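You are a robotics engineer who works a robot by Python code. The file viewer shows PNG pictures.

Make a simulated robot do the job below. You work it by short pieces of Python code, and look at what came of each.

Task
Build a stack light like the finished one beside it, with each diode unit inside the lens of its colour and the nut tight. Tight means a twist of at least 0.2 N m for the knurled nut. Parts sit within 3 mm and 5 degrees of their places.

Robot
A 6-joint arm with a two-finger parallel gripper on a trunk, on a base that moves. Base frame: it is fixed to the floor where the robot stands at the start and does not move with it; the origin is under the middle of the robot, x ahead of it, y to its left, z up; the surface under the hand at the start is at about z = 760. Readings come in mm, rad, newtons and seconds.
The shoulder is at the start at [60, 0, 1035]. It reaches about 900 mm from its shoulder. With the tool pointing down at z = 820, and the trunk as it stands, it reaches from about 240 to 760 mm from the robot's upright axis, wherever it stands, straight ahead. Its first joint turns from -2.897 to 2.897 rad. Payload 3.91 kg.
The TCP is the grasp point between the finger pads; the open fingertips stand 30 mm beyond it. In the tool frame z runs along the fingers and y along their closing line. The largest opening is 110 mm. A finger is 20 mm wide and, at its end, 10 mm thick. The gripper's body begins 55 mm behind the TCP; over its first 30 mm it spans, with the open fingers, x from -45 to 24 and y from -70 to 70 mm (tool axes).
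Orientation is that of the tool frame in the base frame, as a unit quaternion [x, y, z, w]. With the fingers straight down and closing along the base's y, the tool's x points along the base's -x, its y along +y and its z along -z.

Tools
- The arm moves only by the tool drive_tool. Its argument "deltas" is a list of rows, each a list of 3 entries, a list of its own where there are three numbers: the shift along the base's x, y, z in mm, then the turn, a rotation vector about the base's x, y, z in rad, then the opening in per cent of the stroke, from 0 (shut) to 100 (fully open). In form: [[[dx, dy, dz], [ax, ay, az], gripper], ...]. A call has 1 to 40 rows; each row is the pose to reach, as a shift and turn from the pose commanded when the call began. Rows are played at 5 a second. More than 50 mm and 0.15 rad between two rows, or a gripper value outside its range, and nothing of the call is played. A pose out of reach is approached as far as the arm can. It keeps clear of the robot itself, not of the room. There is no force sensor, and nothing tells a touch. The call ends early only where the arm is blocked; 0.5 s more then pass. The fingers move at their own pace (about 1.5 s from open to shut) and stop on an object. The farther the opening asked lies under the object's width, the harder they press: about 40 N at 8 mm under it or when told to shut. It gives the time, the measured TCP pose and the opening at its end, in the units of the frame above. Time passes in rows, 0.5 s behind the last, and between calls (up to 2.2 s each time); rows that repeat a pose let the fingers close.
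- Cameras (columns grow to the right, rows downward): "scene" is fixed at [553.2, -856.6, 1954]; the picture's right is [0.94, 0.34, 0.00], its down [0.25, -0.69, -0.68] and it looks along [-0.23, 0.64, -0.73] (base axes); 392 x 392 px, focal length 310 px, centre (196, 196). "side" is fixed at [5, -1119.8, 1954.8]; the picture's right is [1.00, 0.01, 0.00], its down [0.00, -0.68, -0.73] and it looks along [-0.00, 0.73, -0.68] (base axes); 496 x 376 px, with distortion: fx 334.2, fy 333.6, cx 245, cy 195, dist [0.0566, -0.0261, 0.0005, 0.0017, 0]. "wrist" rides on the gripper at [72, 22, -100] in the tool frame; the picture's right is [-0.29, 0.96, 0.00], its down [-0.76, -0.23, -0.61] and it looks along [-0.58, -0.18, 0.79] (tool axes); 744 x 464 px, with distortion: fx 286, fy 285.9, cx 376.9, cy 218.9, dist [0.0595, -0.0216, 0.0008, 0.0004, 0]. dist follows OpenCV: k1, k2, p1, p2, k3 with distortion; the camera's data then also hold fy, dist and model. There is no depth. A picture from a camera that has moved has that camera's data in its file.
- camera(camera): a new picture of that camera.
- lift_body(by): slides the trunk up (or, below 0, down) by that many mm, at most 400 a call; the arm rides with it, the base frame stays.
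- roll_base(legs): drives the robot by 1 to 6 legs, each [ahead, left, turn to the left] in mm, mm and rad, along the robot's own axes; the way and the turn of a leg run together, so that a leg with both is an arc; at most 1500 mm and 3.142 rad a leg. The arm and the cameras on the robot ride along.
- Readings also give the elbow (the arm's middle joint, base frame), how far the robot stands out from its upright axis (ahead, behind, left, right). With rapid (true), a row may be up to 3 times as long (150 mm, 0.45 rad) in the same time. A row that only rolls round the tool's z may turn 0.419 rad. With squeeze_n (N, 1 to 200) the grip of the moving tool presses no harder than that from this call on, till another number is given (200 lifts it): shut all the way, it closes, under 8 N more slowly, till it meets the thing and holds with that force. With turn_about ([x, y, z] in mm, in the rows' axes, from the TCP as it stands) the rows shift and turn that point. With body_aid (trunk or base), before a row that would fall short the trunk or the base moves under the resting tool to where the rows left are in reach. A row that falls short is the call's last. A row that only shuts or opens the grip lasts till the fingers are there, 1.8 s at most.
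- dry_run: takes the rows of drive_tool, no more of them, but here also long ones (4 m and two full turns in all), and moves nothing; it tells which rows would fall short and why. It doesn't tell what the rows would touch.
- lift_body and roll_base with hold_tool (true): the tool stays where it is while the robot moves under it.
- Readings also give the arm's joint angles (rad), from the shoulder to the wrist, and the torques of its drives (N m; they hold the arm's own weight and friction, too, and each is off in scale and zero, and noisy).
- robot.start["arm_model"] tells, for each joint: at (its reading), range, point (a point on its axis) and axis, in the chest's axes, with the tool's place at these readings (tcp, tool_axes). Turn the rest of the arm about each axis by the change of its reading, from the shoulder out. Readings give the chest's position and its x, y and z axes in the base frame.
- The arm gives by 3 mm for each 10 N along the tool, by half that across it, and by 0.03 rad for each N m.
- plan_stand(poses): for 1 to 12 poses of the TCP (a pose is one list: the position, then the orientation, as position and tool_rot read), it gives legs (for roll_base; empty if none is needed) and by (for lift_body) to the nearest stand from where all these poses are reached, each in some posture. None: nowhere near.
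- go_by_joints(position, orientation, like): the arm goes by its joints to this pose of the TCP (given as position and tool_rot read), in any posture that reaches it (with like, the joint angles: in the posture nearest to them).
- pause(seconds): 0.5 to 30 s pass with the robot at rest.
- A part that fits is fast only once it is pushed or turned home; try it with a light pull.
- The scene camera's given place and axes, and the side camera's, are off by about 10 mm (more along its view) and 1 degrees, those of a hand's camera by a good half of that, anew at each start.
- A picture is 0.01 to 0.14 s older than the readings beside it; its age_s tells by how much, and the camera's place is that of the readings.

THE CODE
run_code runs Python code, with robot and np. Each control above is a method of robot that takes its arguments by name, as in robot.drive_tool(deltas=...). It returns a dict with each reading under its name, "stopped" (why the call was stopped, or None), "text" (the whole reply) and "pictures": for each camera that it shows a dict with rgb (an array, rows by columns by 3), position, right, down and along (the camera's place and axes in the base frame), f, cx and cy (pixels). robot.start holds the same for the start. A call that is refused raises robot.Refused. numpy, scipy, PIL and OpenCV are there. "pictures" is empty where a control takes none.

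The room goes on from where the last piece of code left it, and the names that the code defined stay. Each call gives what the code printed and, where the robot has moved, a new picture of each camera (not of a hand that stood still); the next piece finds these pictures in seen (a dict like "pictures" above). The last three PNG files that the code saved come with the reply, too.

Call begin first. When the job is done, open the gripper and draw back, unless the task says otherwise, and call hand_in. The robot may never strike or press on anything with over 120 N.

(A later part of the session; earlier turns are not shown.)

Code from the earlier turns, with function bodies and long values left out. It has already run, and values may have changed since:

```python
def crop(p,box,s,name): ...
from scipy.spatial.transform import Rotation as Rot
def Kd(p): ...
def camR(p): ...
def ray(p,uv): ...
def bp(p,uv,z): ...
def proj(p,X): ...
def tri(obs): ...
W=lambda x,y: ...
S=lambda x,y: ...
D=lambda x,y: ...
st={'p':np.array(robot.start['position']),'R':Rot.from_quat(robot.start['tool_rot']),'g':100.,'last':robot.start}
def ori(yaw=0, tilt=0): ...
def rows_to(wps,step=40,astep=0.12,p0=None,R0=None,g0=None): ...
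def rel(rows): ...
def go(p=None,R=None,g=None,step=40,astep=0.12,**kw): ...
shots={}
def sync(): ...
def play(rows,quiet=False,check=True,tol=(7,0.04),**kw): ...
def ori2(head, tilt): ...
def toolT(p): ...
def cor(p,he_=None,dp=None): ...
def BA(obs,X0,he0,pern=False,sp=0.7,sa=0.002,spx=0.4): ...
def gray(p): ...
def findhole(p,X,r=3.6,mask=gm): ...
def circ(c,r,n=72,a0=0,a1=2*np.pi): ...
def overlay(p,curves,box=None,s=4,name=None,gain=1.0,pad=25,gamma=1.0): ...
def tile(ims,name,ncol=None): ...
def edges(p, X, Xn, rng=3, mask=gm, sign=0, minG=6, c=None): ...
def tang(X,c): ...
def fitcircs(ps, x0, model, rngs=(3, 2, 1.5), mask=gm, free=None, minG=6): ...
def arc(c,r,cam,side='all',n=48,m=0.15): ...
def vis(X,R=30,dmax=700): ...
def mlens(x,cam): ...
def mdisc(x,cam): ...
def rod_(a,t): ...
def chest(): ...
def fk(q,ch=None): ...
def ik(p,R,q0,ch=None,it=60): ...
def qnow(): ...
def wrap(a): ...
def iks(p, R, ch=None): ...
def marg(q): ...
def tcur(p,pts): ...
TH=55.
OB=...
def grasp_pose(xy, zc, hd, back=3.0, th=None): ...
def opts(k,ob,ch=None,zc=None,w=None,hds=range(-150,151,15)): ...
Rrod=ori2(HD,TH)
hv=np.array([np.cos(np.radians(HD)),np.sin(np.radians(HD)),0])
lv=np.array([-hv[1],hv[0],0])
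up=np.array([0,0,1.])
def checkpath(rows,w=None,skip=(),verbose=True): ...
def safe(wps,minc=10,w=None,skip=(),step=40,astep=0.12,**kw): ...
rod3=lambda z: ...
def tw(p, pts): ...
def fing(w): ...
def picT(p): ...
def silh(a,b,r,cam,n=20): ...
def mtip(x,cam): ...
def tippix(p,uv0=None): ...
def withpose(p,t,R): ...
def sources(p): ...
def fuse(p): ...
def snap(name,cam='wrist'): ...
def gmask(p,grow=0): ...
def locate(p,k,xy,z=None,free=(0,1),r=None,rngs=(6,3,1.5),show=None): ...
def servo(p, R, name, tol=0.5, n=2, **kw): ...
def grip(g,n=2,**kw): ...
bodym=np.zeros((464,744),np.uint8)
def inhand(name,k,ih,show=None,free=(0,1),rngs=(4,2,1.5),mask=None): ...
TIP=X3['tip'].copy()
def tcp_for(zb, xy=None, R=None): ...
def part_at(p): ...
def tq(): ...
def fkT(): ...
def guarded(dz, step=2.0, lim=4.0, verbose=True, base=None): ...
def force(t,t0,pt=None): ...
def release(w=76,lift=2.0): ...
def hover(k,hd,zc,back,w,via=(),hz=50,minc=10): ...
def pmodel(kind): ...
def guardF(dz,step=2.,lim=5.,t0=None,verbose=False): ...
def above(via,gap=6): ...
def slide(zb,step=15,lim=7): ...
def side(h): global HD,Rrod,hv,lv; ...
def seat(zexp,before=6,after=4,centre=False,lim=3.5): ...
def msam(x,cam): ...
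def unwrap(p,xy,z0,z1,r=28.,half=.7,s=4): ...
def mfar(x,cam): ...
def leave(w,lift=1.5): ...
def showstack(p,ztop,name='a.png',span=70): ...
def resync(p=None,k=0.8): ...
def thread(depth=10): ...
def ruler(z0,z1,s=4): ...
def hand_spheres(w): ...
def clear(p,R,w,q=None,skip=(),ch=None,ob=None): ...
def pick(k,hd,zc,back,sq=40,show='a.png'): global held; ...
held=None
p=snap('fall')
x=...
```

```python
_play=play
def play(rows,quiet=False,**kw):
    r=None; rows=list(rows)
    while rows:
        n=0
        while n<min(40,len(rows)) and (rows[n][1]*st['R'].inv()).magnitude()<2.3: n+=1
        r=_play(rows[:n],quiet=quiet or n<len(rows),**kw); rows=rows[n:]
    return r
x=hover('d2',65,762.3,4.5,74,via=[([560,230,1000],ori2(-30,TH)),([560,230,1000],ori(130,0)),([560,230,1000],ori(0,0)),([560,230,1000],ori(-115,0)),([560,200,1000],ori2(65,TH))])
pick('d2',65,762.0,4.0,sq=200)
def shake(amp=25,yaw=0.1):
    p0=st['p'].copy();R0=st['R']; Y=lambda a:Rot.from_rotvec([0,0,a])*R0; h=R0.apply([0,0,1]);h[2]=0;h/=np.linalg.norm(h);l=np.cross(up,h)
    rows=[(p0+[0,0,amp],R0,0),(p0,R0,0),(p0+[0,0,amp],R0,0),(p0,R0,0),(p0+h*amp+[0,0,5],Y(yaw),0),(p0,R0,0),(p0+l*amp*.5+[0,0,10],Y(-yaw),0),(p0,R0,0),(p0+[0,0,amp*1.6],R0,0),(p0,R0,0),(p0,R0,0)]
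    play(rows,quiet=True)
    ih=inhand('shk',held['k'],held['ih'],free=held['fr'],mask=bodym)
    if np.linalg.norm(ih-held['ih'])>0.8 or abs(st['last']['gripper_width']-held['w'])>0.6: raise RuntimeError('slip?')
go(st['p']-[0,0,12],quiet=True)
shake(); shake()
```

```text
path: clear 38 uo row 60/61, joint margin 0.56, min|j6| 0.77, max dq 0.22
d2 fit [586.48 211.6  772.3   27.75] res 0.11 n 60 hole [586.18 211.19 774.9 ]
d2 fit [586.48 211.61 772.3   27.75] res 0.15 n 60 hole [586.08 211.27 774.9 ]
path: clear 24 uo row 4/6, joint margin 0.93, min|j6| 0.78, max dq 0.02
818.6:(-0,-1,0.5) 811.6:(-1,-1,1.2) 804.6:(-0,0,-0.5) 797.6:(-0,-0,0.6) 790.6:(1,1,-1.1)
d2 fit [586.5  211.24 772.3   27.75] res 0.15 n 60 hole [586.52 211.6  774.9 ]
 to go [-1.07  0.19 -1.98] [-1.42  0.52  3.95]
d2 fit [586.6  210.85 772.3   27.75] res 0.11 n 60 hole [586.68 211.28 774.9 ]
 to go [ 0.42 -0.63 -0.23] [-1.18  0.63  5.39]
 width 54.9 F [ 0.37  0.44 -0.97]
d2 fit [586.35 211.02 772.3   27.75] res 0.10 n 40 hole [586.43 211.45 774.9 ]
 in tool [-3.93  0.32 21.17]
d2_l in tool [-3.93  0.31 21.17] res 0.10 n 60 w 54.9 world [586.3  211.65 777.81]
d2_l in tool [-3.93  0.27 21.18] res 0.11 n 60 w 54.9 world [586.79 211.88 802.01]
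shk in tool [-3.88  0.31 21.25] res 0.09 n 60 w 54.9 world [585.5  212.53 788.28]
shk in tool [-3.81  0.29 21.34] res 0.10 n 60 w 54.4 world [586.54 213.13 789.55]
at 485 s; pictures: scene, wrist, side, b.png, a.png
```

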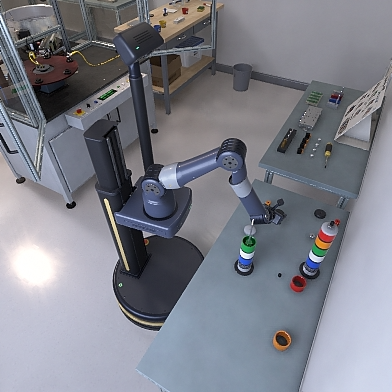

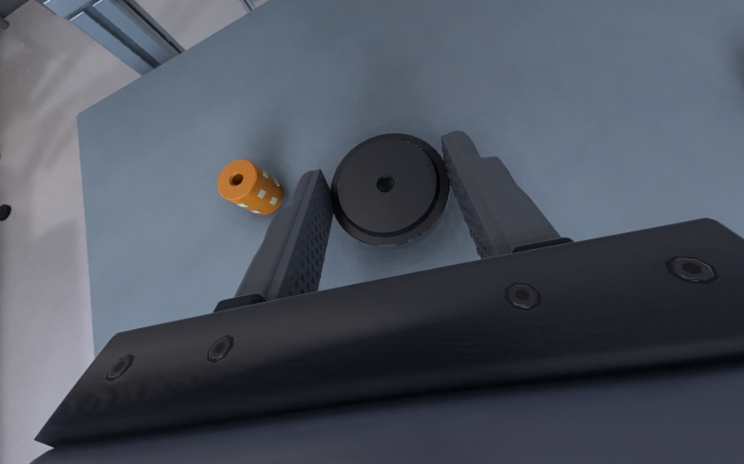

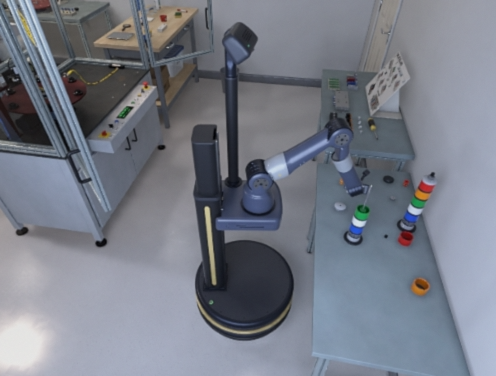

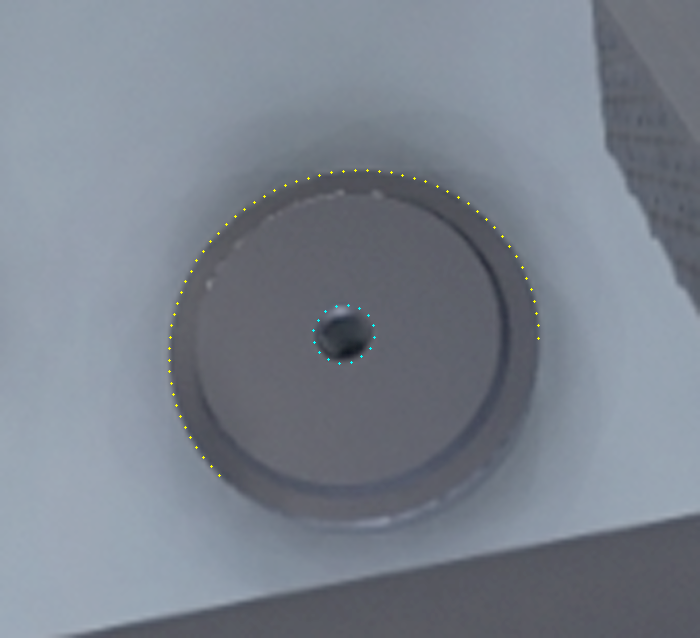

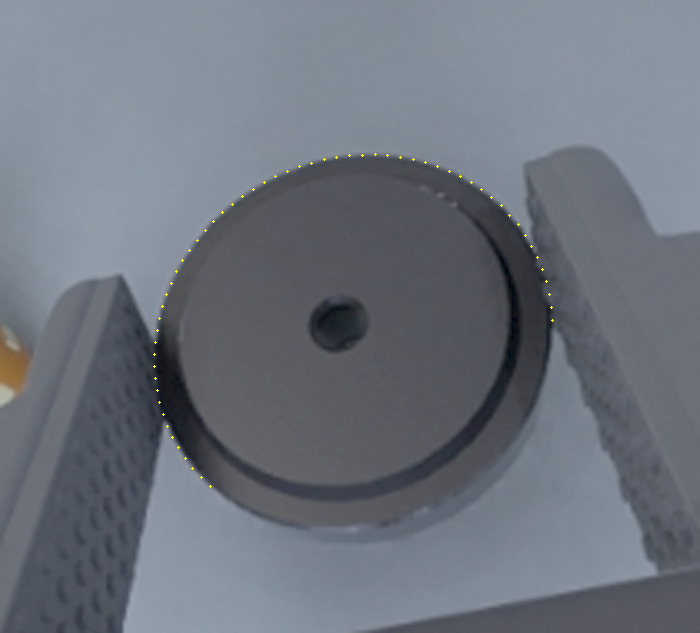

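```python
p=shots['shk']; print(part_at(p))
tile([overlay(shots[s],[[0,0,0]],box=(320,120,460,265),s=5,gamma=.55) for s in('d2_l','shk')],'c.png')
go(st['p']-[0,0,10],quiet=True,step=5)
ok=guardF(10,1.25,3)
release(74,1.0)
p=snap('d2_h'); x,h=locate(p,'d2',part_at(p)[:2]); OB['d2']=[x[0],x[1],28,776]
print(p['T'],p['R'].inv().apply(x[:3]-p['T']))
```

```text
[586.48 212.96 777.25]
795.4:(-0,-1,0.4) 794.1:(-0,-0,0.1) 792.9:(-0,-0,0.4) 791.6:(0,-0,0.2) 790.4:(0,0,-0.2) 789.1:(0,0,-0.1) 787.9:(-0,-0,1.8) 786.6:(0,-0,5.4) CONTACT
open 73.7
d2 fit [586.48 211.04 772.3   27.75] res 0.10 n 60 hole [586.56 211.48 774.9 ]
[579.71 197.88 786.28] [-3.    0.5  20.13]
at 491 s; pictures: scene, wrist, side, c.png
```

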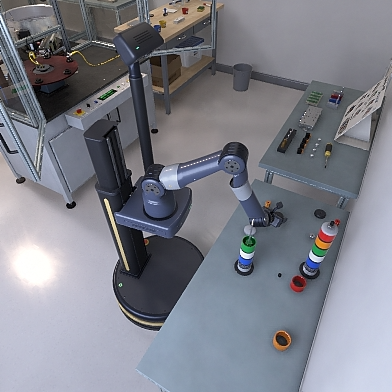

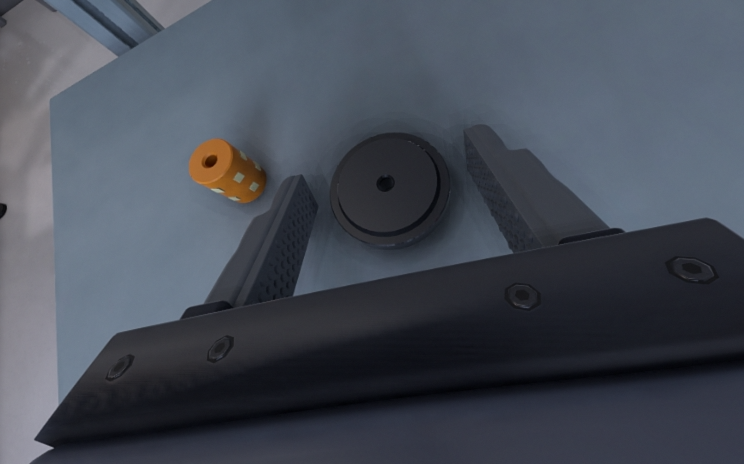

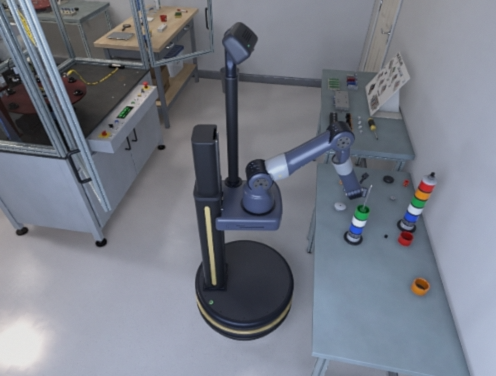

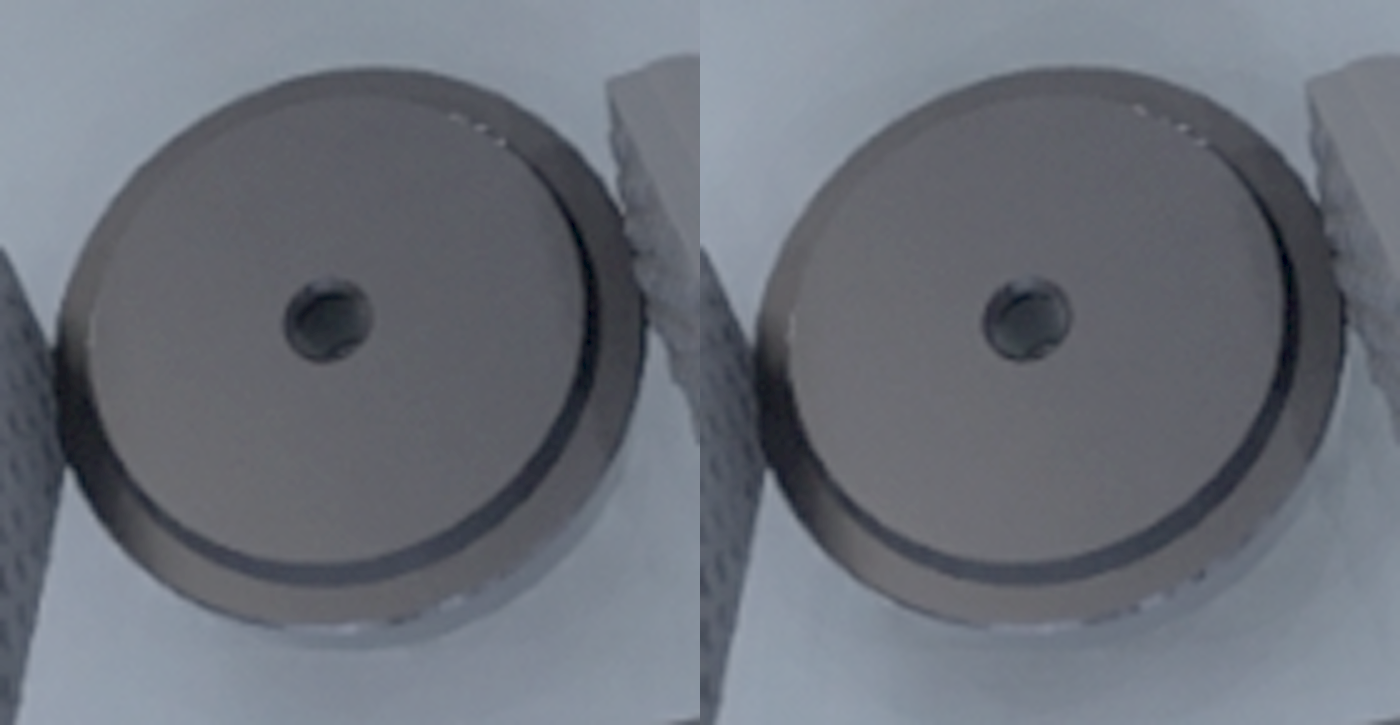

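```python
def above(via,gap=6,step=18,astep=0.06):
    for w in via:
        safe([w],w=held['w']+2,step=step,astep=astep,minc=5,quiet=True)
        if abs(st['last']['gripper_width']-held['w'])>1.2: raise RuntimeError('lost')
    safe([(tcp_for(TIP[2]+30)-hv*50,Rrod),(tcp_for(TIP[2]+20),Rrod),(tcp_for(TIP[2]+gap+4),Rrod,None,10)],w=held['w']+2,step=step,astep=astep,minc=5,quiet=True)
    ih=inhand(held['name']+'_a',held['k'],held['ih'],free=held['fr'],mask=bodym)
    if np.linalg.norm(ih-held['ih'])>1 or abs(st['last']['gripper_width']-held['w'])>1.2: raise RuntimeError('slip?')
    p=shots[held['name']+'_a']; e=part_at(p)-TIP; ea=(Rrod*p['R'].inv()).as_rotvec(); print(' off',e,ea*1000)
    go(st['p']-[e[0]*.7,e[1]*.7,2],Rot.from_rotvec(ea*.4)*st['R'],quiet=True)
    p=snap('tmp'); e=part_at(p)-TIP; print(' off',e,(Rrod*p['R'].inv()).as_rotvec()*1000)
    go(st['p']-[e[0]*.5,e[1]*.5,e[2]-gap],quiet=True)
    p=snap('tmp'); e=part_at(p)-TIP; print(' off',e)
go(st['p']+[0,0,45],quiet=True,step=15); snap('d2_h')
pick('d2',65,762.0,4.0,sq=200)
above([(st['p']+[-20,-30,60],),([500,120,1130],Rrod),(tcp_for(TIP[2]+45)-hv*20+lv*90,Rrod),(tcp_for(TIP[2]+40)-hv*50,Rrod)])
thread(depth=12)
seat(949.8)
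```

```text
d2 fit [585.59 211.77 772.3   27.75] res 0.10 n 60 hole [585.28 211.54 774.9 ]
path: clear 23 uo row 3/5, joint margin 0.93, min|j6| 0.78, max dq 0.03
818.9:(1,1,-0.4) 811.9:(1,1,-1.4) 804.9:(1,0,-1.6) 797.9:(1,2,-1.7) 790.9:(1,2,-1.0)
d2 fit [585.92 211.64 772.3   27.75] res 0.11 n 60 hole [585.95 212.   774.9 ]
 to go [ 0.04 -0.62 -2.72] [-1.97  1.53  2.53]
d2 fit [586.37 210.86 772.3   27.75] res 0.10 n 60 hole [586.51 211.38 774.9 ]
 to go [-0.13 -0.27  0.41] [-1.87  1.88  4.68]
 width 54.8 F [ 0.23  0.39 -0.29]
d2 fit [587.11 211.66 772.3   27.75] res 0.19 n 39 hole [587.06 212.22 774.9 ]
 in tool [-4.02  0.41 20.72]
d2_l in tool [-4.    0.34 20.75] res 0.15 n 60 w 54.8 world [586.32 211.58 778.13]
d2_l in tool [-4.01  0.3  20.74] res 0.10 n 60 w 54.8 world [586.89 211.   804.38]
path: clear 37 stack row 3/4, joint margin 1.00, min|j6| 0.79, max dq 0.04
path: clear 43 stack row 0/15, joint margin 0.85, min|j6| 0.79, max dq 0.07
path: clear 68 rod row 11/13, joint margin 0.55, min|j6| 0.89, max dq 0.06
path: clear 50 rod row 2/6, joint margin 0.49, min|j6| 1.47, max dq 0.05
path: clear 26 rod row 4/5, joint margin 0.51, min|j6| 1.37, max dq 0.04
d2_a in tool [-3.97  0.29 20.79] res 0.10 n 60 w 54.8 world [ 495.32 -117.73 1103.94]
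 off [-1.17 -2.03  9.64] [-3.49  2.28  5.3 ]
 off [ 0.15 -0.14  7.48] [-4.09  1.82  4.7 ]
 off [-0.63 -0.96  6.22]
1114.0:(-0,-0,0.1) 1112.0:(1,0,0.4) 1110.0:(0,0,0.0) 1108.0:(1,0,-1.0) 1106.0:(-0,-1,0.2) 1104.0:(0,-2,0.5) 1102.0:(1,-3,0.4) 1100.0:(1,-2,0.5) 1098.0:(0,-1,0.7)
d2_t in tool [-3.99  0.33 20.77] res 0.11 n 60 w 54.8 world [ 496.42 -115.71 1083.27]
 off [ -0.06  -0.   -11.04]
 resync [-0.93 -1.48  0.4 ] [ 1.04 -5.36 -2.7 ]
1084:-0.2 1070:-0.6 1055:1.1 1041:0.2 1026:-0.6 1012:-1.0 998:1.4 983:-0.2
982.0:(1,-2,0.1) 980.8:(1,1,-1.2) 979.5:(-0,-0,0.4) 978.3:(-0,-0,0.5) 977.0:(-0,-0,0.6) 975.8:(1,1,2.3) 974.5:(1,-2,4.8) CONTACT
d2_s in tool [-4.    0.32 20.76] res 0.12 n 56 w 54.8 world [ 496.5  -115.83  961.53]
 underside at [ 496.51 -115.81  949.23] expected 949.8 cmd 947.0500000000002
at 528 s; pictures: scene, wrist, side, a.png
```

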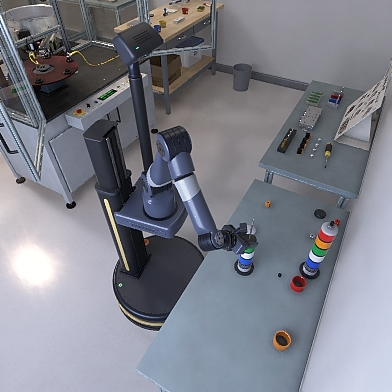

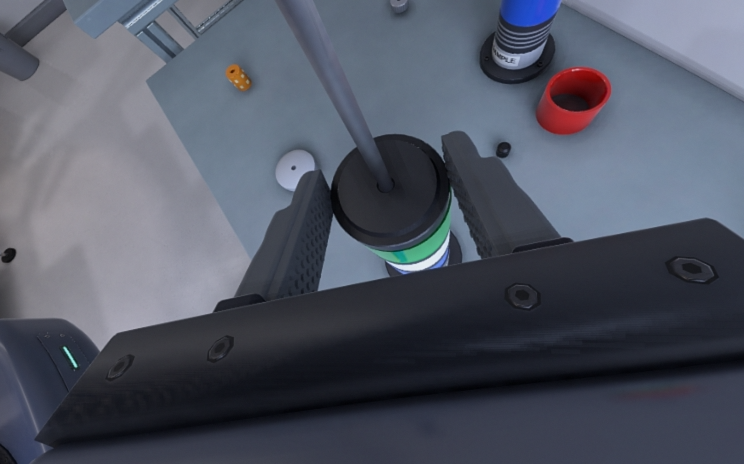

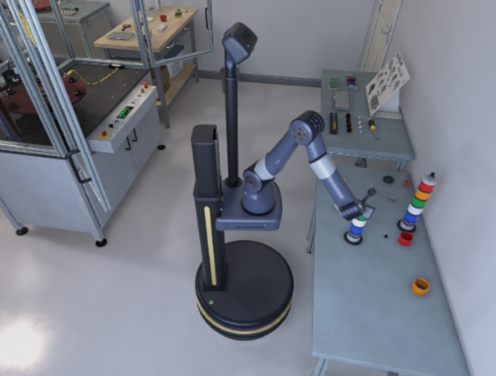

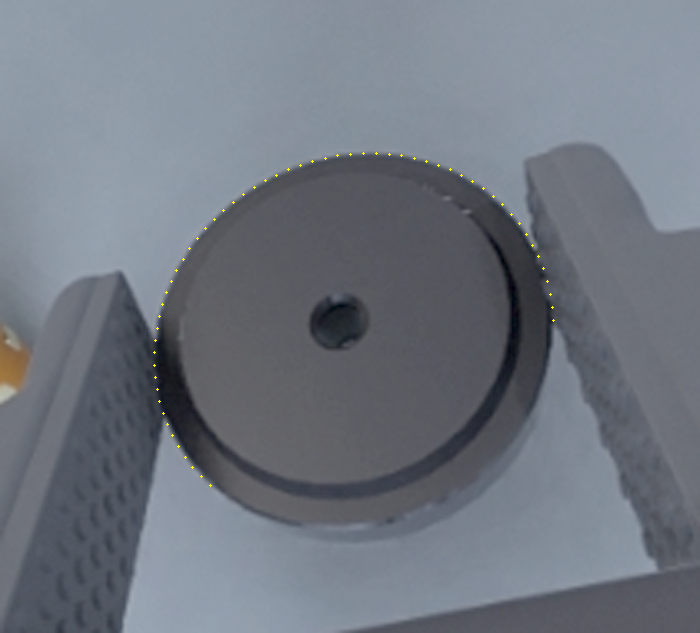

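```python
p=leave(78); OB['stack'][3]=966; showstack(p,961.7,name='c.png',span=100)
overL=[(rod3(1150)-hv*100,Rrod),(rod3(1150)-hv*30+lv*90,Rrod),([490,130,1100],Rrod)]
x=hover('uo',65,765,6,46,via=overL)
pick('uo',65,765,6,sq=200)
backL=lambda:[([500,120,1130],Rrod),(tcp_for(TIP[2]+45)-hv*20+lv*90,Rrod),(tcp_for(TIP[2]+40)-hv*50,Rrod)]
above([(st['p']+[0,-30,60],)]+backL())
thread()
seat(965.2)
```

```text
open 77.4
path: clear 32 rod row 0/5, joint margin 0.66, min|j6| 1.19, max dq 0.06
path: clear 30 uo row 21/22, joint margin 0.42, min|j6| 0.67, max dq 0.13
uo fit [526.89 271.8  787.6   12.  ] res 0.20 n 60 hole [526.69 272.12 786.8 ]
uo fit [527.04 272.38 787.6   11.58] res 0.15 n 60 hole [526.66 272.07 786.8 ]
path: clear 36 table row 5/6, joint margin 0.87, min|j6| 0.73, max dq 0.03
821.5:(-0,-1,1.2) 814.5:(0,-1,0.0) 807.5:(0,0,0.2) 800.5:(0,0,-0.5) 793.5:(1,1,-0.7)
uo fit [526.59 272.38 787.6   11.67] res 0.10 n 60 hole [526.61 272.72 786.8 ]
 to go [-0.21 -0.29 -2.91] [0.93 1.12 6.87]
uo fit [526.61 272.23 787.6   11.61] res 0.12 n 60 hole [526.63 272.56 786.8 ]
 to go [-0.56 -0.27  0.62] [ 1.73 -0.25 -2.68]
 width 22.4 F [-0.25 -0.01  0.05]
uo fit [526.84 271.59 787.6   11.56] res 0.09 n 39 hole [526.86 271.92 786.8 ]
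 in tool [ 5.57  0.31 11.56]
uo_l in tool [ 5.57  0.45 11.54] res 0.18 n 60 w 22.4 world [526.5  271.12 794.07]
uo_l in tool [ 5.53  0.44 11.49] res 0.17 n 60 w 22.4 world [528.56 270.78 819.09]
path: clear 81 lid row 0/4, joint margin 0.89, min|j6| 0.73, max dq 0.05
path: clear 88 rod row 7/16, joint margin 0.80, min|j6| 0.72, max dq 0.06
path: clear 71 rod row 6/13, joint margin 0.54, min|j6| 0.90, max dq 0.06
path: clear 53 rod row 3/6, joint margin 0.49, min|j6| 1.46, max dq 0.05
path: clear 16 rod row 4/5, joint margin 0.51, min|j6| 1.37, max dq 0.04
uo_a in tool [ 5.54  0.49 11.51] res 0.23 n 58 w 22.4 world [ 496.79 -116.22 1119.69]
 off [ 0.27 -0.51 10.08] [0.26 0.99 4.63]
 off [ 0.36 -0.02  8.07] [-0.05  0.16  2.58]
 off [0.01 0.31 6.82]
1115.6:(-0,-0,0.2) 1113.6:(1,0,-0.2) 1111.6:(1,1,1.1) 1109.6:(2,-0,6.0) CONTACT
uo_t in tool [ 5.55  0.5  11.52] res 0.24 n 59 w 22.4 world [ 495.79 -114.93 1110.28]
 off [-0.64  0.76  0.67]
Traceback (most recent call last):
  File "code64", line 8, in <module>
    thread()
    ~~~~~~^^
  File "code49", line 7, in thread
    _thread(depth); resync(shots[held['name']+'_t'])
    ~~~~~~~^^^^^^^
  File "code34", line 22, in thread
    if not ok or np.linalg.norm(ih-held['ih'])>1: raise RuntimeError('not threaded')
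                                                  ^^^^^^^^^^^^^^^^^^^^^^^^^^^^^^^^^^
RuntimeError: not threaded
at 558 s; pictures: scene, wrist, side, c.png, b.png, a.png
```

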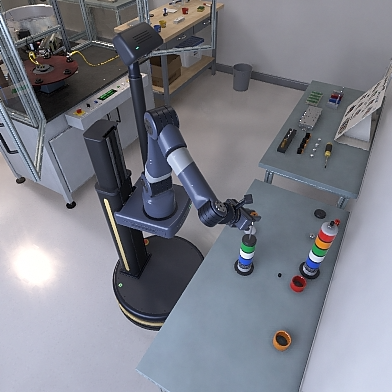

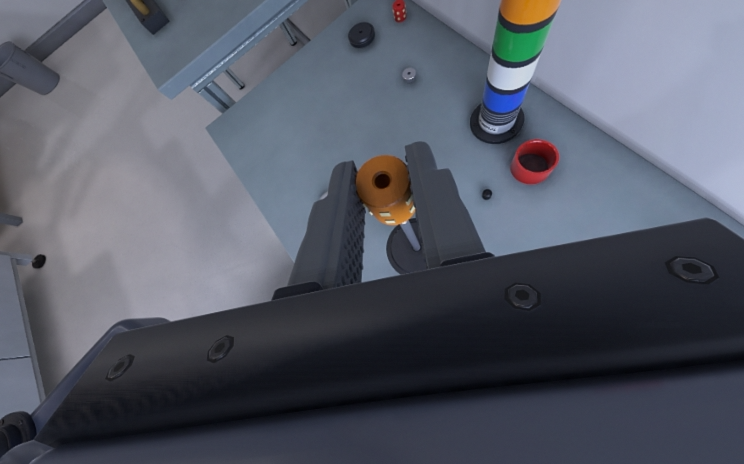

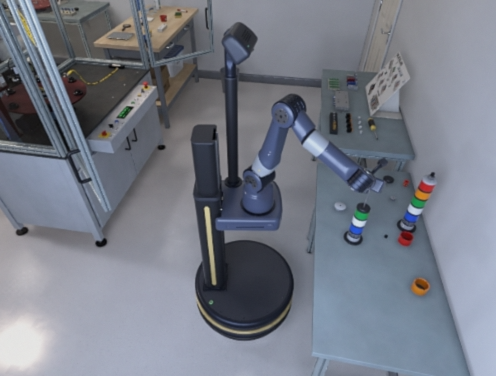

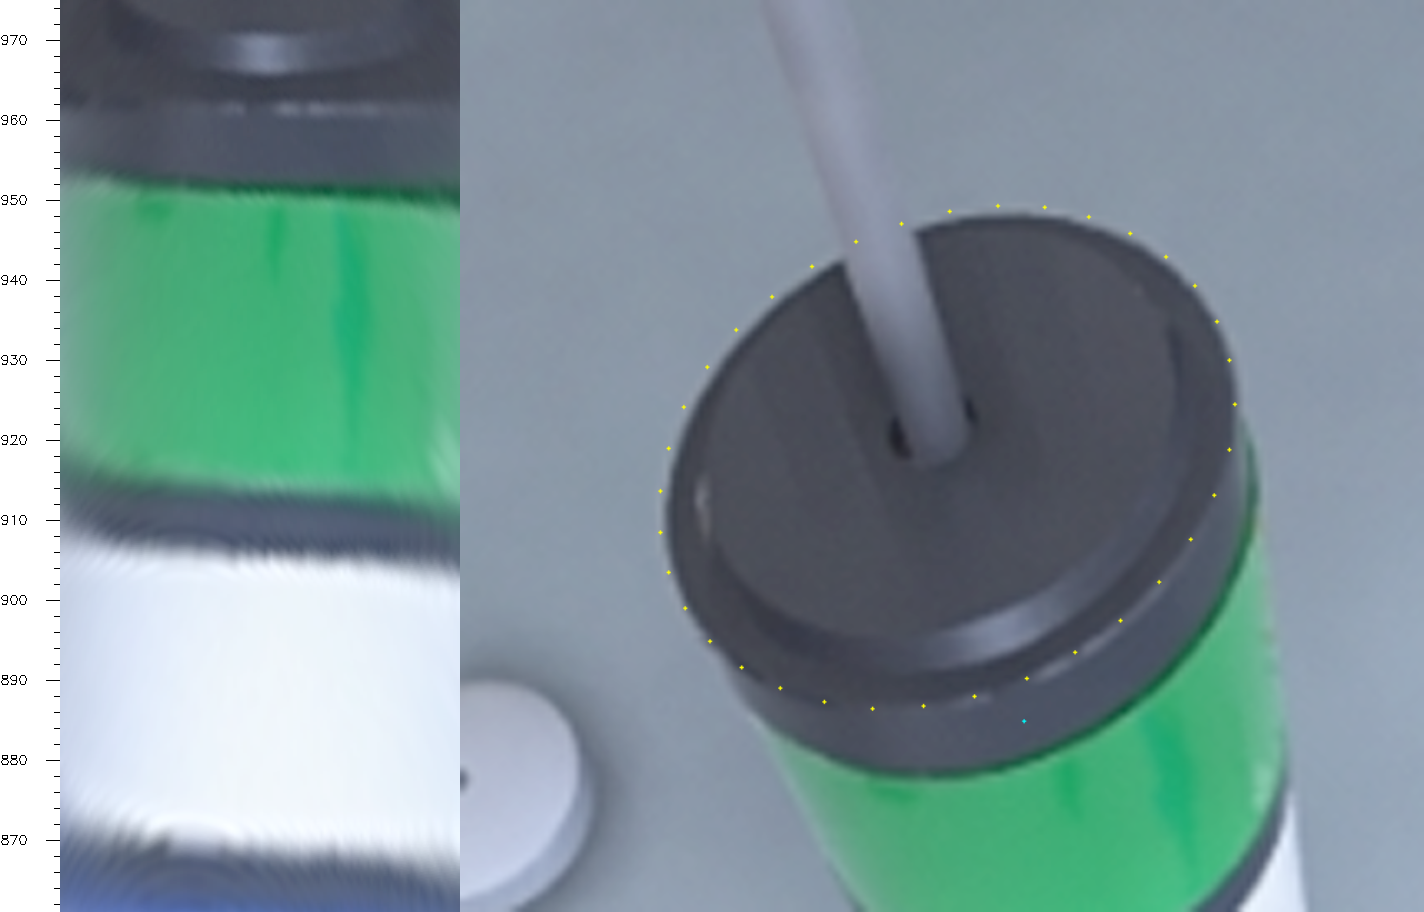

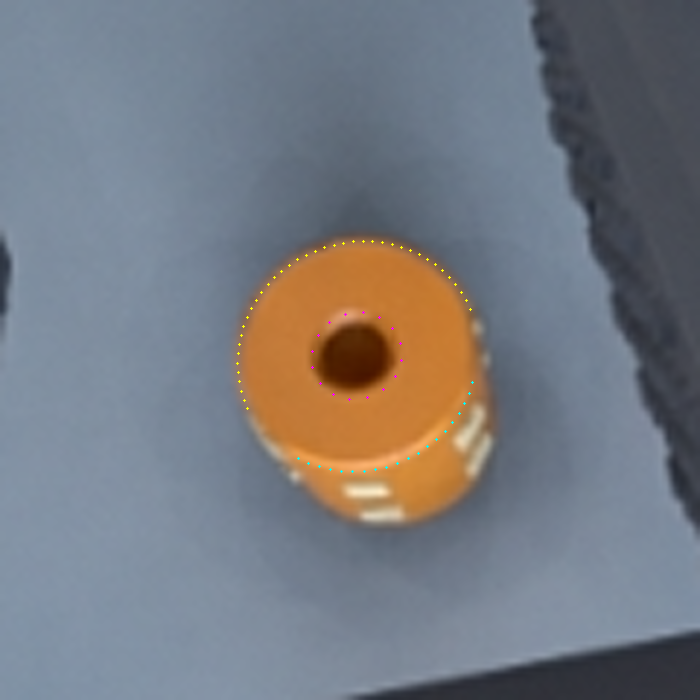

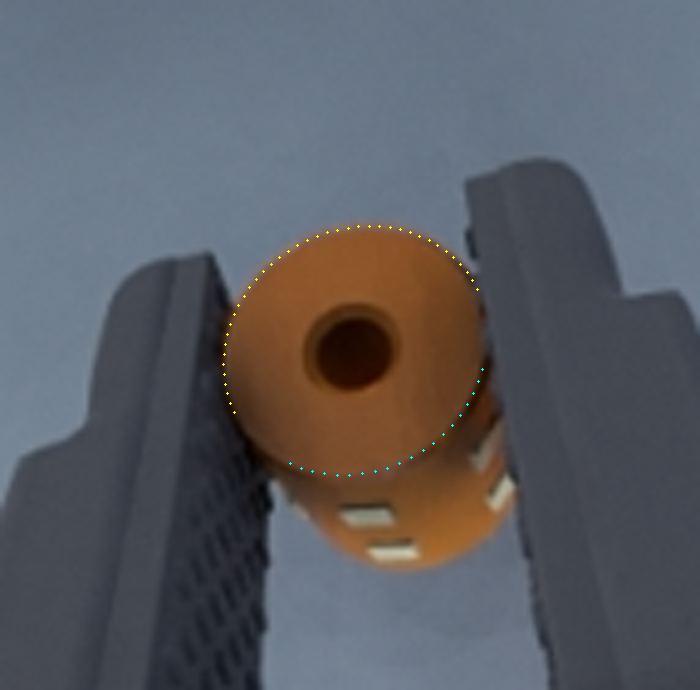

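```python
def thread(depth=10):
    for a in range(4):
        p=snap('tmp'); gap=part_at(p)[2]-TIP[2]
        ok=guardF(gap+depth,2,5)
        ih=inhand(held['name']+'_t',held['k'],held['ih'],free=held['fr'],mask=bodym); e=part_at(shots[held['name']+'_t'])-TIP; print(' off',e)
        if np.linalg.norm(ih-held['ih'])>1: raise RuntimeError('shifted')
        if ok: resync(shots[held['name']+'_t']); return
        if a==3 or e[2]<-4: raise RuntimeError('not threaded')
        go(st['p']+[0,0,4],quiet=True); go(st['p']-[e[0],e[1],0],quiet=True)
go(st['p']+[0,0,4],quiet=True); go(st['p']+[.9,-.7,0],quiet=True); print(part_at(snap('tmp'))-TIP)
thread()
seat(965.2)
```

```text
[ 1.68 -1.02  1.65]
1111.7:(-1,1,2.2) 1109.7:(-2,-1,0.6) 1107.8:(-1,-1,0.4) 1105.8:(0,-0,-0.1) 1103.9:(1,0,-0.3) 1101.9:(-0,-0,0.1)
uo_t in tool [ 5.54  0.48 11.51] res 0.25 n 58 w 22.4 world [ 496.98 -115.8  1099.81]
 off [ 0.4  -0.09 -9.8 ]
 resync [-0.12  0.28 -0.06] [-0.74  0.95 -4.66]
1087:-0.3 1073:0.4 1059:-0.5 1044:0.5 1030:0.5 1015:-0.1 1001:-0.3
999.6:(2,1,-0.9) 998.4:(-0,0,-0.1) 997.1:(1,0,0.0) 995.9:(0,0,0.2) 994.6:(0,-1,1.0) 993.4:(1,1,3.3) 992.1:(2,-0,6.2) CONTACT
uo_s in tool [ 5.27  0.45 11.12] res 0.29 n 54 w 22.4 world [ 496.39 -116.87  993.37]
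 underside at [ 496.72 -116.41  965.77] expected 965.2 cmd 962.4499999999999
at 571 s; pictures: scene, wrist, side
```

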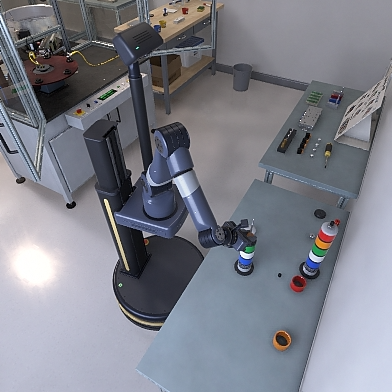

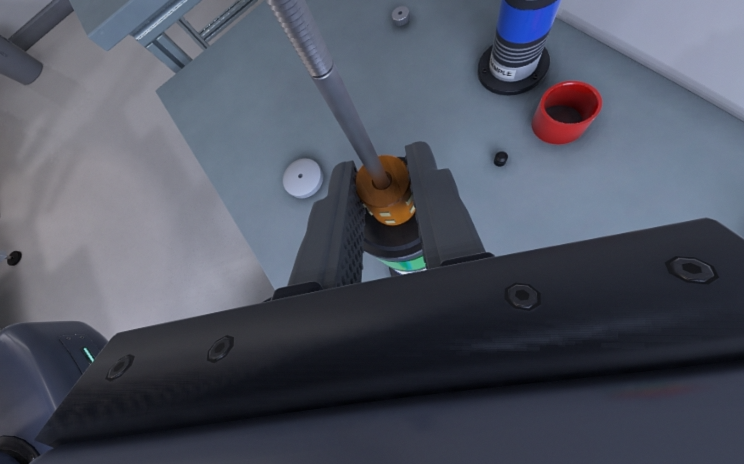

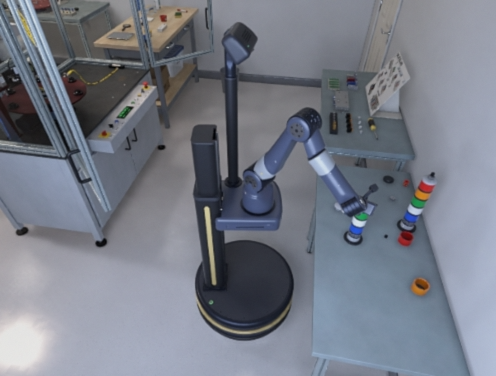

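```python
p=leave(50,3.0); OB['stack'][3]=995
x=hover('Lo',15,768,7,78,via=[([500,-300,1000],ori2(35,TH))])
pick('Lo',15,768,7,sq=200)
above([(st['p']+[-50,0,70],),(tcp_for(TIP[2]+30)-hv*130,Rrod)])
guardF(20,5); resync()
seat(962.0,before=8,centre=True)
p=leave(78,2.0); OB['stack'][3]=1000; showstack(p,998.6,name='c.png')
print(opts('d3',OB,hds=range(30,81,5),zc=762.3,w=74))
```

```text
open 50.5
path: clear 19 rod row 0/5, joint margin 0.64, min|j6| 1.21, max dq 0.06
path: clear 26 Lo row 11/12, joint margin 0.67, min|j6| 0.84, max dq 0.13
Lo fit [ 694.16 -373.93  796.5    27.8 ] res 0.11 n 100 hole None
Lo fit [ 694.16 -373.92  796.5    27.8 ] res 0.10 n 100 hole None
path: clear 39 table row 5/6, joint margin 0.64, min|j6| 0.82, max dq 0.02
823.8:(0,0,-0.2) 816.8:(1,0,-0.7) 809.8:(1,0,-0.6) 802.8:(-0,-0,0.0) 795.8:(1,-0,-0.1)
Lo fit [ 693.96 -374.07  796.5    27.8 ] res 0.55 n 96 hole None
 to go [-0.6   0.45 -2.71] [-6.42  1.03  3.57]
Lo fit [ 693.88 -373.96  796.5    27.8 ] res 0.41 n 97 hole None
 to go [ 0.31 -0.66 -0.54] [2.17 2.68 4.91]
 width 54.2 F [ 0.4  -0.17  0.09]
Lo fit [ 693.02 -373.67  796.5    27.8 ] res 0.50 n 74 hole None
 in tool [9.43 0.16 7.7 ]
Lo_l in tool [9.51 0.46 7.81] res 0.62 n 100 w 54.2 world [ 694.51 -373.46  802.27]
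Lo_l in tool [9.44 0.39 7.71] res 0.61 n 100 w 54.2 world [ 693.71 -373.34  825.89]
path: clear 79 wall row 0/5, joint margin 0.75, min|j6| 0.84, max dq 0.05
path: clear 101 rod row 16/21, joint margin 0.35, min|j6| 0.90, max dq 0.05
path: clear 29 rod row 8/9, joint margin 0.38, min|j6| 1.38, max dq 0.04
Lo_a in tool [9.42 0.43 7.68] res 0.67 n 100 w 54.2 world [ 495.75 -115.3  1128.36]
 off [-0.76  0.42  9.85] [ 1.1  -0.07  3.77]
 off [-0.24 -0.09  8.27] [ 2.32 -0.26  3.08]
 off [-0.16  0.06  5.49]
1115.9:(-0,-0,0.5) 1110.9:(1,0,-0.5) 1105.9:(0,0,-0.1) 1100.9:(-0,-0,0.1)
 resync [-0.83  0.69  0.18] [-1.6   1.21 -4.25]
1088:-0.4 1074:0.2 1060:0.3 1047:-0.2 1033:-0.3 1020:0.4 1006:0.3
 centre [-1.2   0.19]
 centre [-0.47 -0.12]
1002.0:(0,0,-0.6) 1000.8:(-0,-0,0.1) 999.6:(-0,-0,-0.0) 998.4:(0,0,0.1) 997.2:(1,0,-0.5) 996.0:(-1,-1,0.0) 994.8:(0,-0,-0.6) 993.6:(-0,1,1.7) 992.4:(1,2,8.9) CONTACT
Lo_s in tool [9.5  0.38 7.79] res 0.63 n 96 w 54.2 world [ 496.68 -115.62  997.8 ]
 underside at [ 496.66 -115.57  961.3 ] expected 962.0 cmd 959.1999999999998
open 78.5
path: clear 32 rod row 0/5, joint margin 0.64, min|j6| 1.21, max dq 0.06
['30:32ur(0.1,1.9)', '35:29ur(0.2,1.6)', '40:27ur(0.3,1.5)', '45:25nut(0.4,1.4)', '50:24nut(0.5,1.3)', '55:25ur(0.6,1.2)', '60:25ur(0.7,1.2)', '65:24ur(0.8,1.1)', '70:22ur(0.9,1.1)']
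at 611 s; pictures: scene, wrist, side, b.png, a.png, c.png
```

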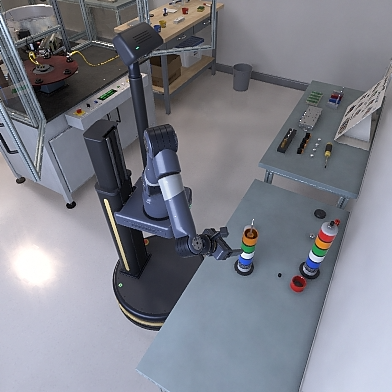

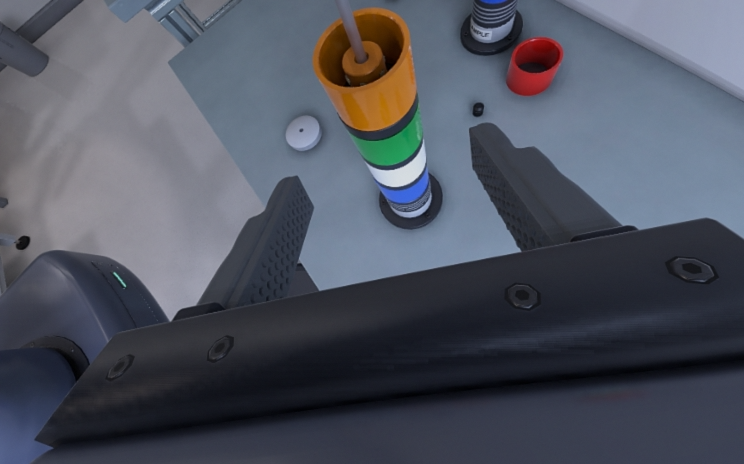

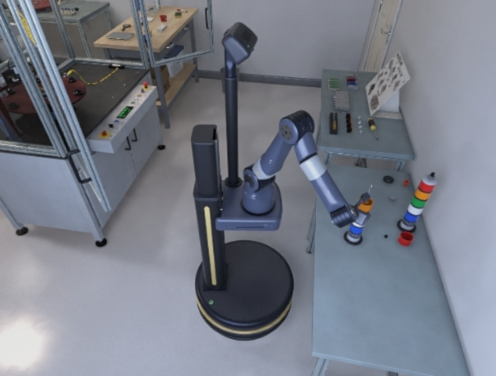

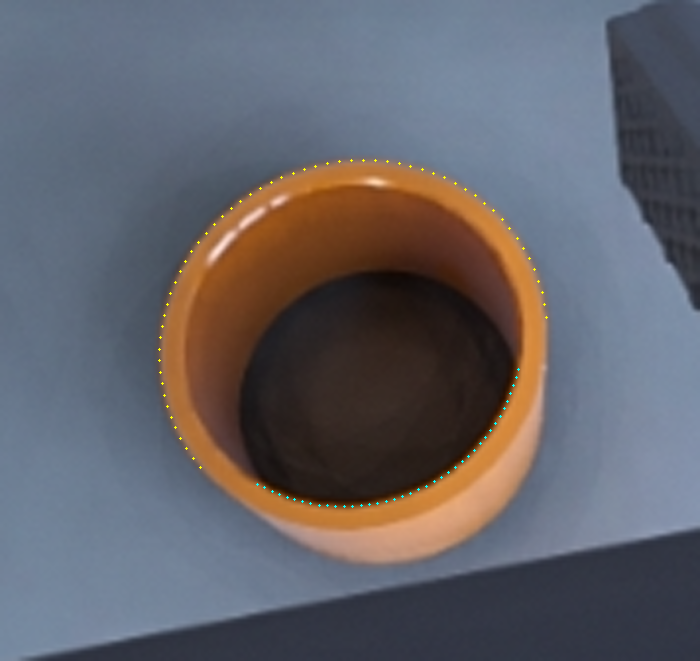

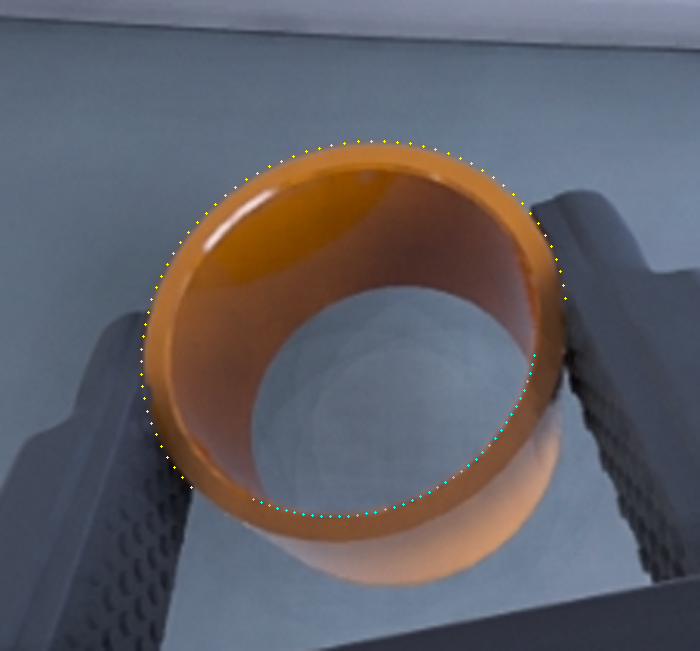

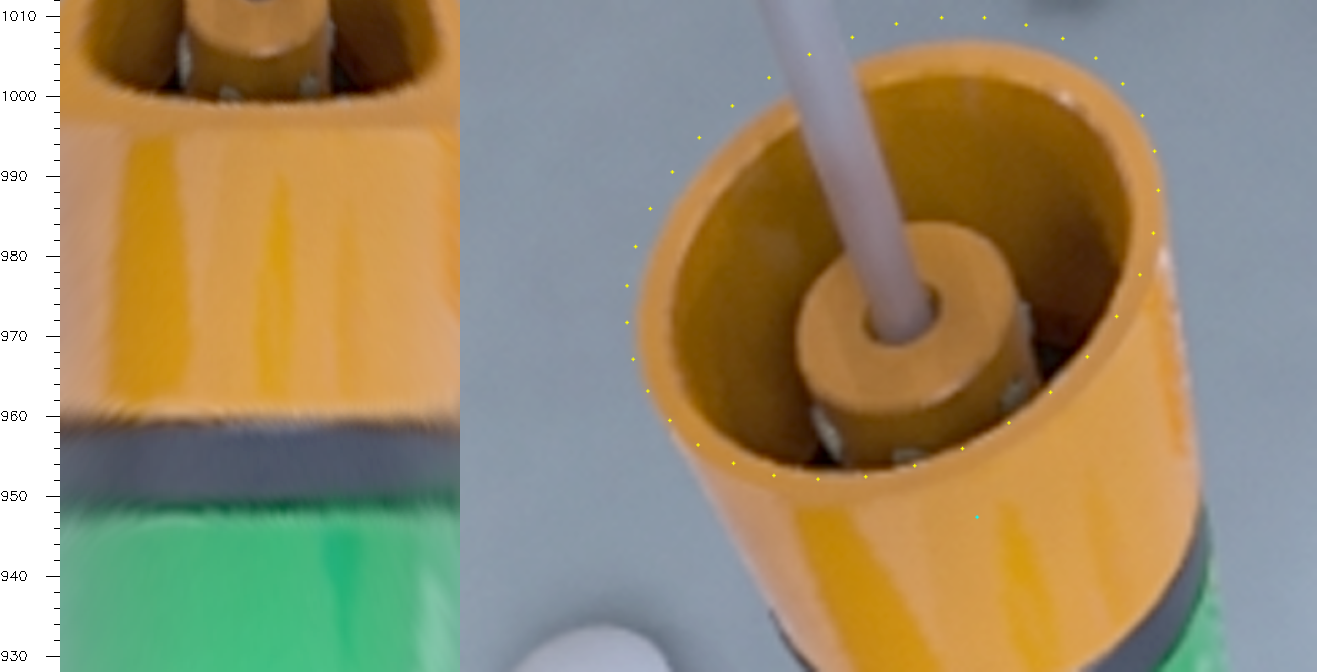

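```python
toL=[([440,-200,1170],Rrod),([440,-200,1185],ori(-128,0)),([440,-100,1185],ori(0,0)),([460,20,1170],ori(100,0)),([560,150,1080],ori2(-60,TH)),([700,290,960],ori2(-20,TH))]
x=hover('d3',-14,762.3,4.5,76,via=toL)
side(-80.)
pick('d3',-14,762.0,4.0,sq=200)
above([(st['p']+[-60,-30,70],),([560,150,1000],ori2(-55,TH)),(tcp_for(TIP[2]+30)-hv*130,Rrod)])
thread(depth=12)
seat(995.7)
```

```text
path: clear 39 d3 row 65/66, joint margin 0.34, min|j6| 0.71, max dq 0.12
d3 fit [781.16 297.72 772.3   27.75] res 0.17 n 58 hole [780.75 297.22 774.9 ]
d3 fit [781.16 297.72 772.3   27.75] res 0.18 n 58 hole [780.76 297.22 774.9 ]
path: clear 33 table row 5/6, joint margin 0.54, min|j6| 0.69, max dq 0.02
817.3:(-0,0,-0.0) 810.3:(-0,0,-0.2) 803.3:(0,-0,-0.1) 796.3:(-0,0,0.1) 789.3:(1,0,-1.0)
d3 fit [781.31 297.4  772.3   27.75] res 0.18 n 58 hole [781.4  297.36 774.9 ]
 to go [ 0.43  0.76 -3.14] [1.27 1.33 1.59]
d3 fit [779.8  297.79 772.3   27.75] res 0.22 n 56 hole [780.23 297.6  774.9 ]
 to go [-1.76 -0.32  1.05] [1.47 1.36 1.8 ]
d3 fit [781.35 297.51 772.3   27.75] res 0.11 n 57 hole [781.39 297.39 774.9 ]
 to go [ 0.33 -0.79 -0.57] [1.13 2.16 0.61]
 width 54.5 F [-0.15  0.16 -0.3 ]
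d3 fit [781.6  297.6  772.3   27.75] res 0.10 n 38 hole [781.69 297.56 774.9 ]
 in tool [-4.06  0.16 21.36]
d3_l in tool [-4.04  0.12 21.39] res 0.10 n 58 w 54.5 world [780.24 296.84 778.31]
d3_l in tool [-4.06  0.07 21.36] res 0.10 n 60 w 54.5 world [779.52 297.59 802.63]
path: clear 48 table2 row 0/6, joint margin 0.67, min|j6| 0.66, max dq 0.08
path: clear 101 table2 row 0/13, joint margin 0.74, min|j6| 0.71, max dq 0.05
path: clear 123 rod row 11/12, joint margin 0.37, min|j6| 1.30, max dq 0.03
path: clear 26 rod row 8/9, joint margin 0.41, min|j6| 1.35, max dq 0.04
d3_a in tool [-5.19  0.91 19.72] res 0.29 n 59 w 54.3 world [ 495.68 -114.54 1104.49]
Traceback (most recent call last):
  File "code67", line 6, in <module>
    above([(st['p']+[-60,-30,70],),([560,150,1000],ori2(-55,TH)),(tcp_for(TIP[2]+30)-hv*130,Rrod)])
    ~~~~~^^^^^^^^^^^^^^^^^^^^^^^^^^^^^^^^^^^^^^^^^^^^^^^^^^^^^^^^^^^^^^^^^^^^^^^^^^^^^^^^^^^^^^^^^^
  File "code63", line 8, in above
    if np.linalg.norm(ih-held['ih'])>1 or abs(st['last']['gripper_width']-held['w'])>1.2: raise RuntimeError('slip?')
                                                                                          ^^^^^^^^^^^^^^^^^^^^^^^^^^^
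RuntimeError: slip?
at 646 s; pictures: scene, wrist, side, b.png, a.png
```

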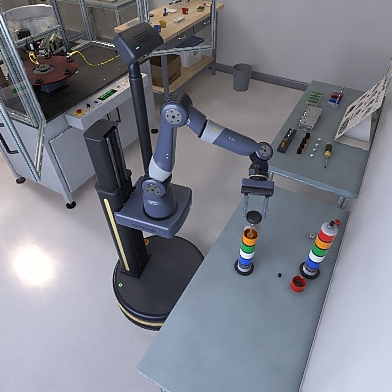

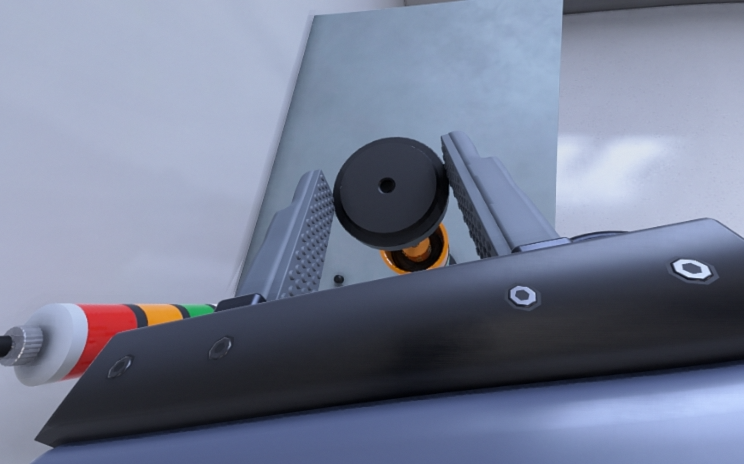

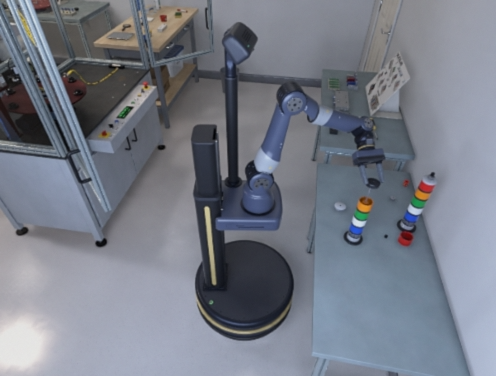

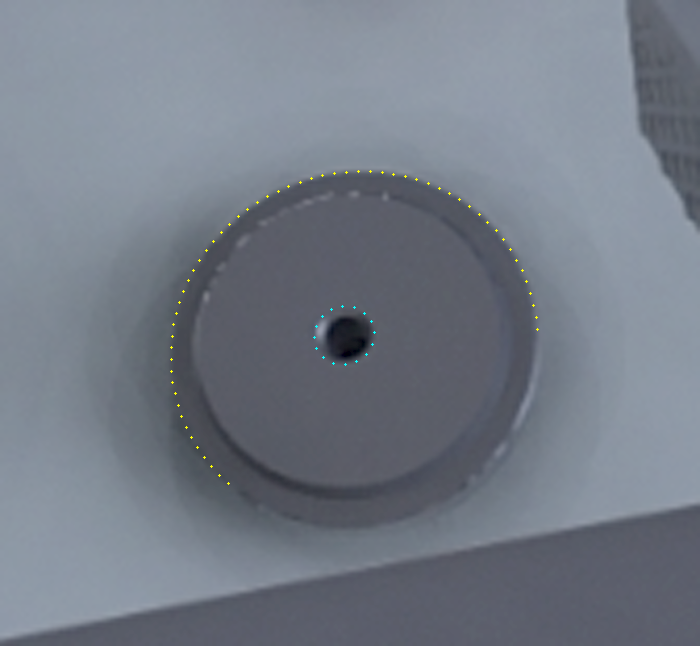

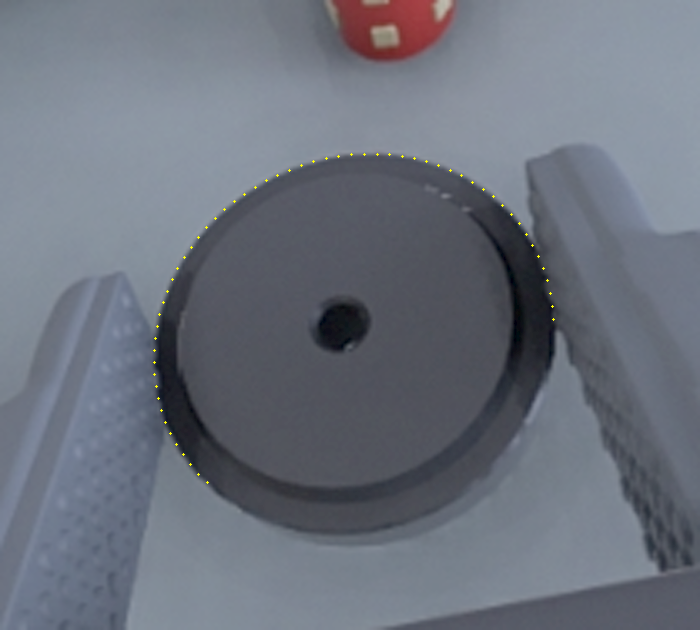

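```python
def dmodel(x,cam):
    # x: flange-top centre (3), tilt rotvec x,y, flange r, boss r, boss h
    R=Rot.from_rotvec([x[3],x[4],0]); c=x[:3]; caml=R.inv().apply(cam-c); out=[]
    for X,T in [arc([0,0,0],x[5],caml,'far',60,m=0.1),arc([0,0,x[7]],x[6],caml,'near',30,m=0.25),arc([0,0,-9.0],x[5],caml,'near',24,m=0.4)]:
        out.append((R.apply(X)+c,R.apply(T)+c))
    return out
ims=[]
for s in['d3_l','d3_a']:
    p=shots[s]; X=p['T']+p['R'].apply(held['ih'])
    x,e,n=fitcircs([p],[*X,27.75],pmodel('d'),rngs=(5,3,1.5),mask=bodym,free=[0,1,2]); print(s,p['R'].inv().apply(x[:3]-p['T']),e,n)
    ims.append(overlay(p,[[0,0,0]],box=(320,125,460,265),s=5,gamma=.5))
tile(ims,'a.png')
```

```text
d3_l [-3.93  0.13 20.98] 0.10274857469799359 60
d3_a [-6.72  0.15 23.93] 0.09785896446077055 60
at 646 s; pictures: a.png
```

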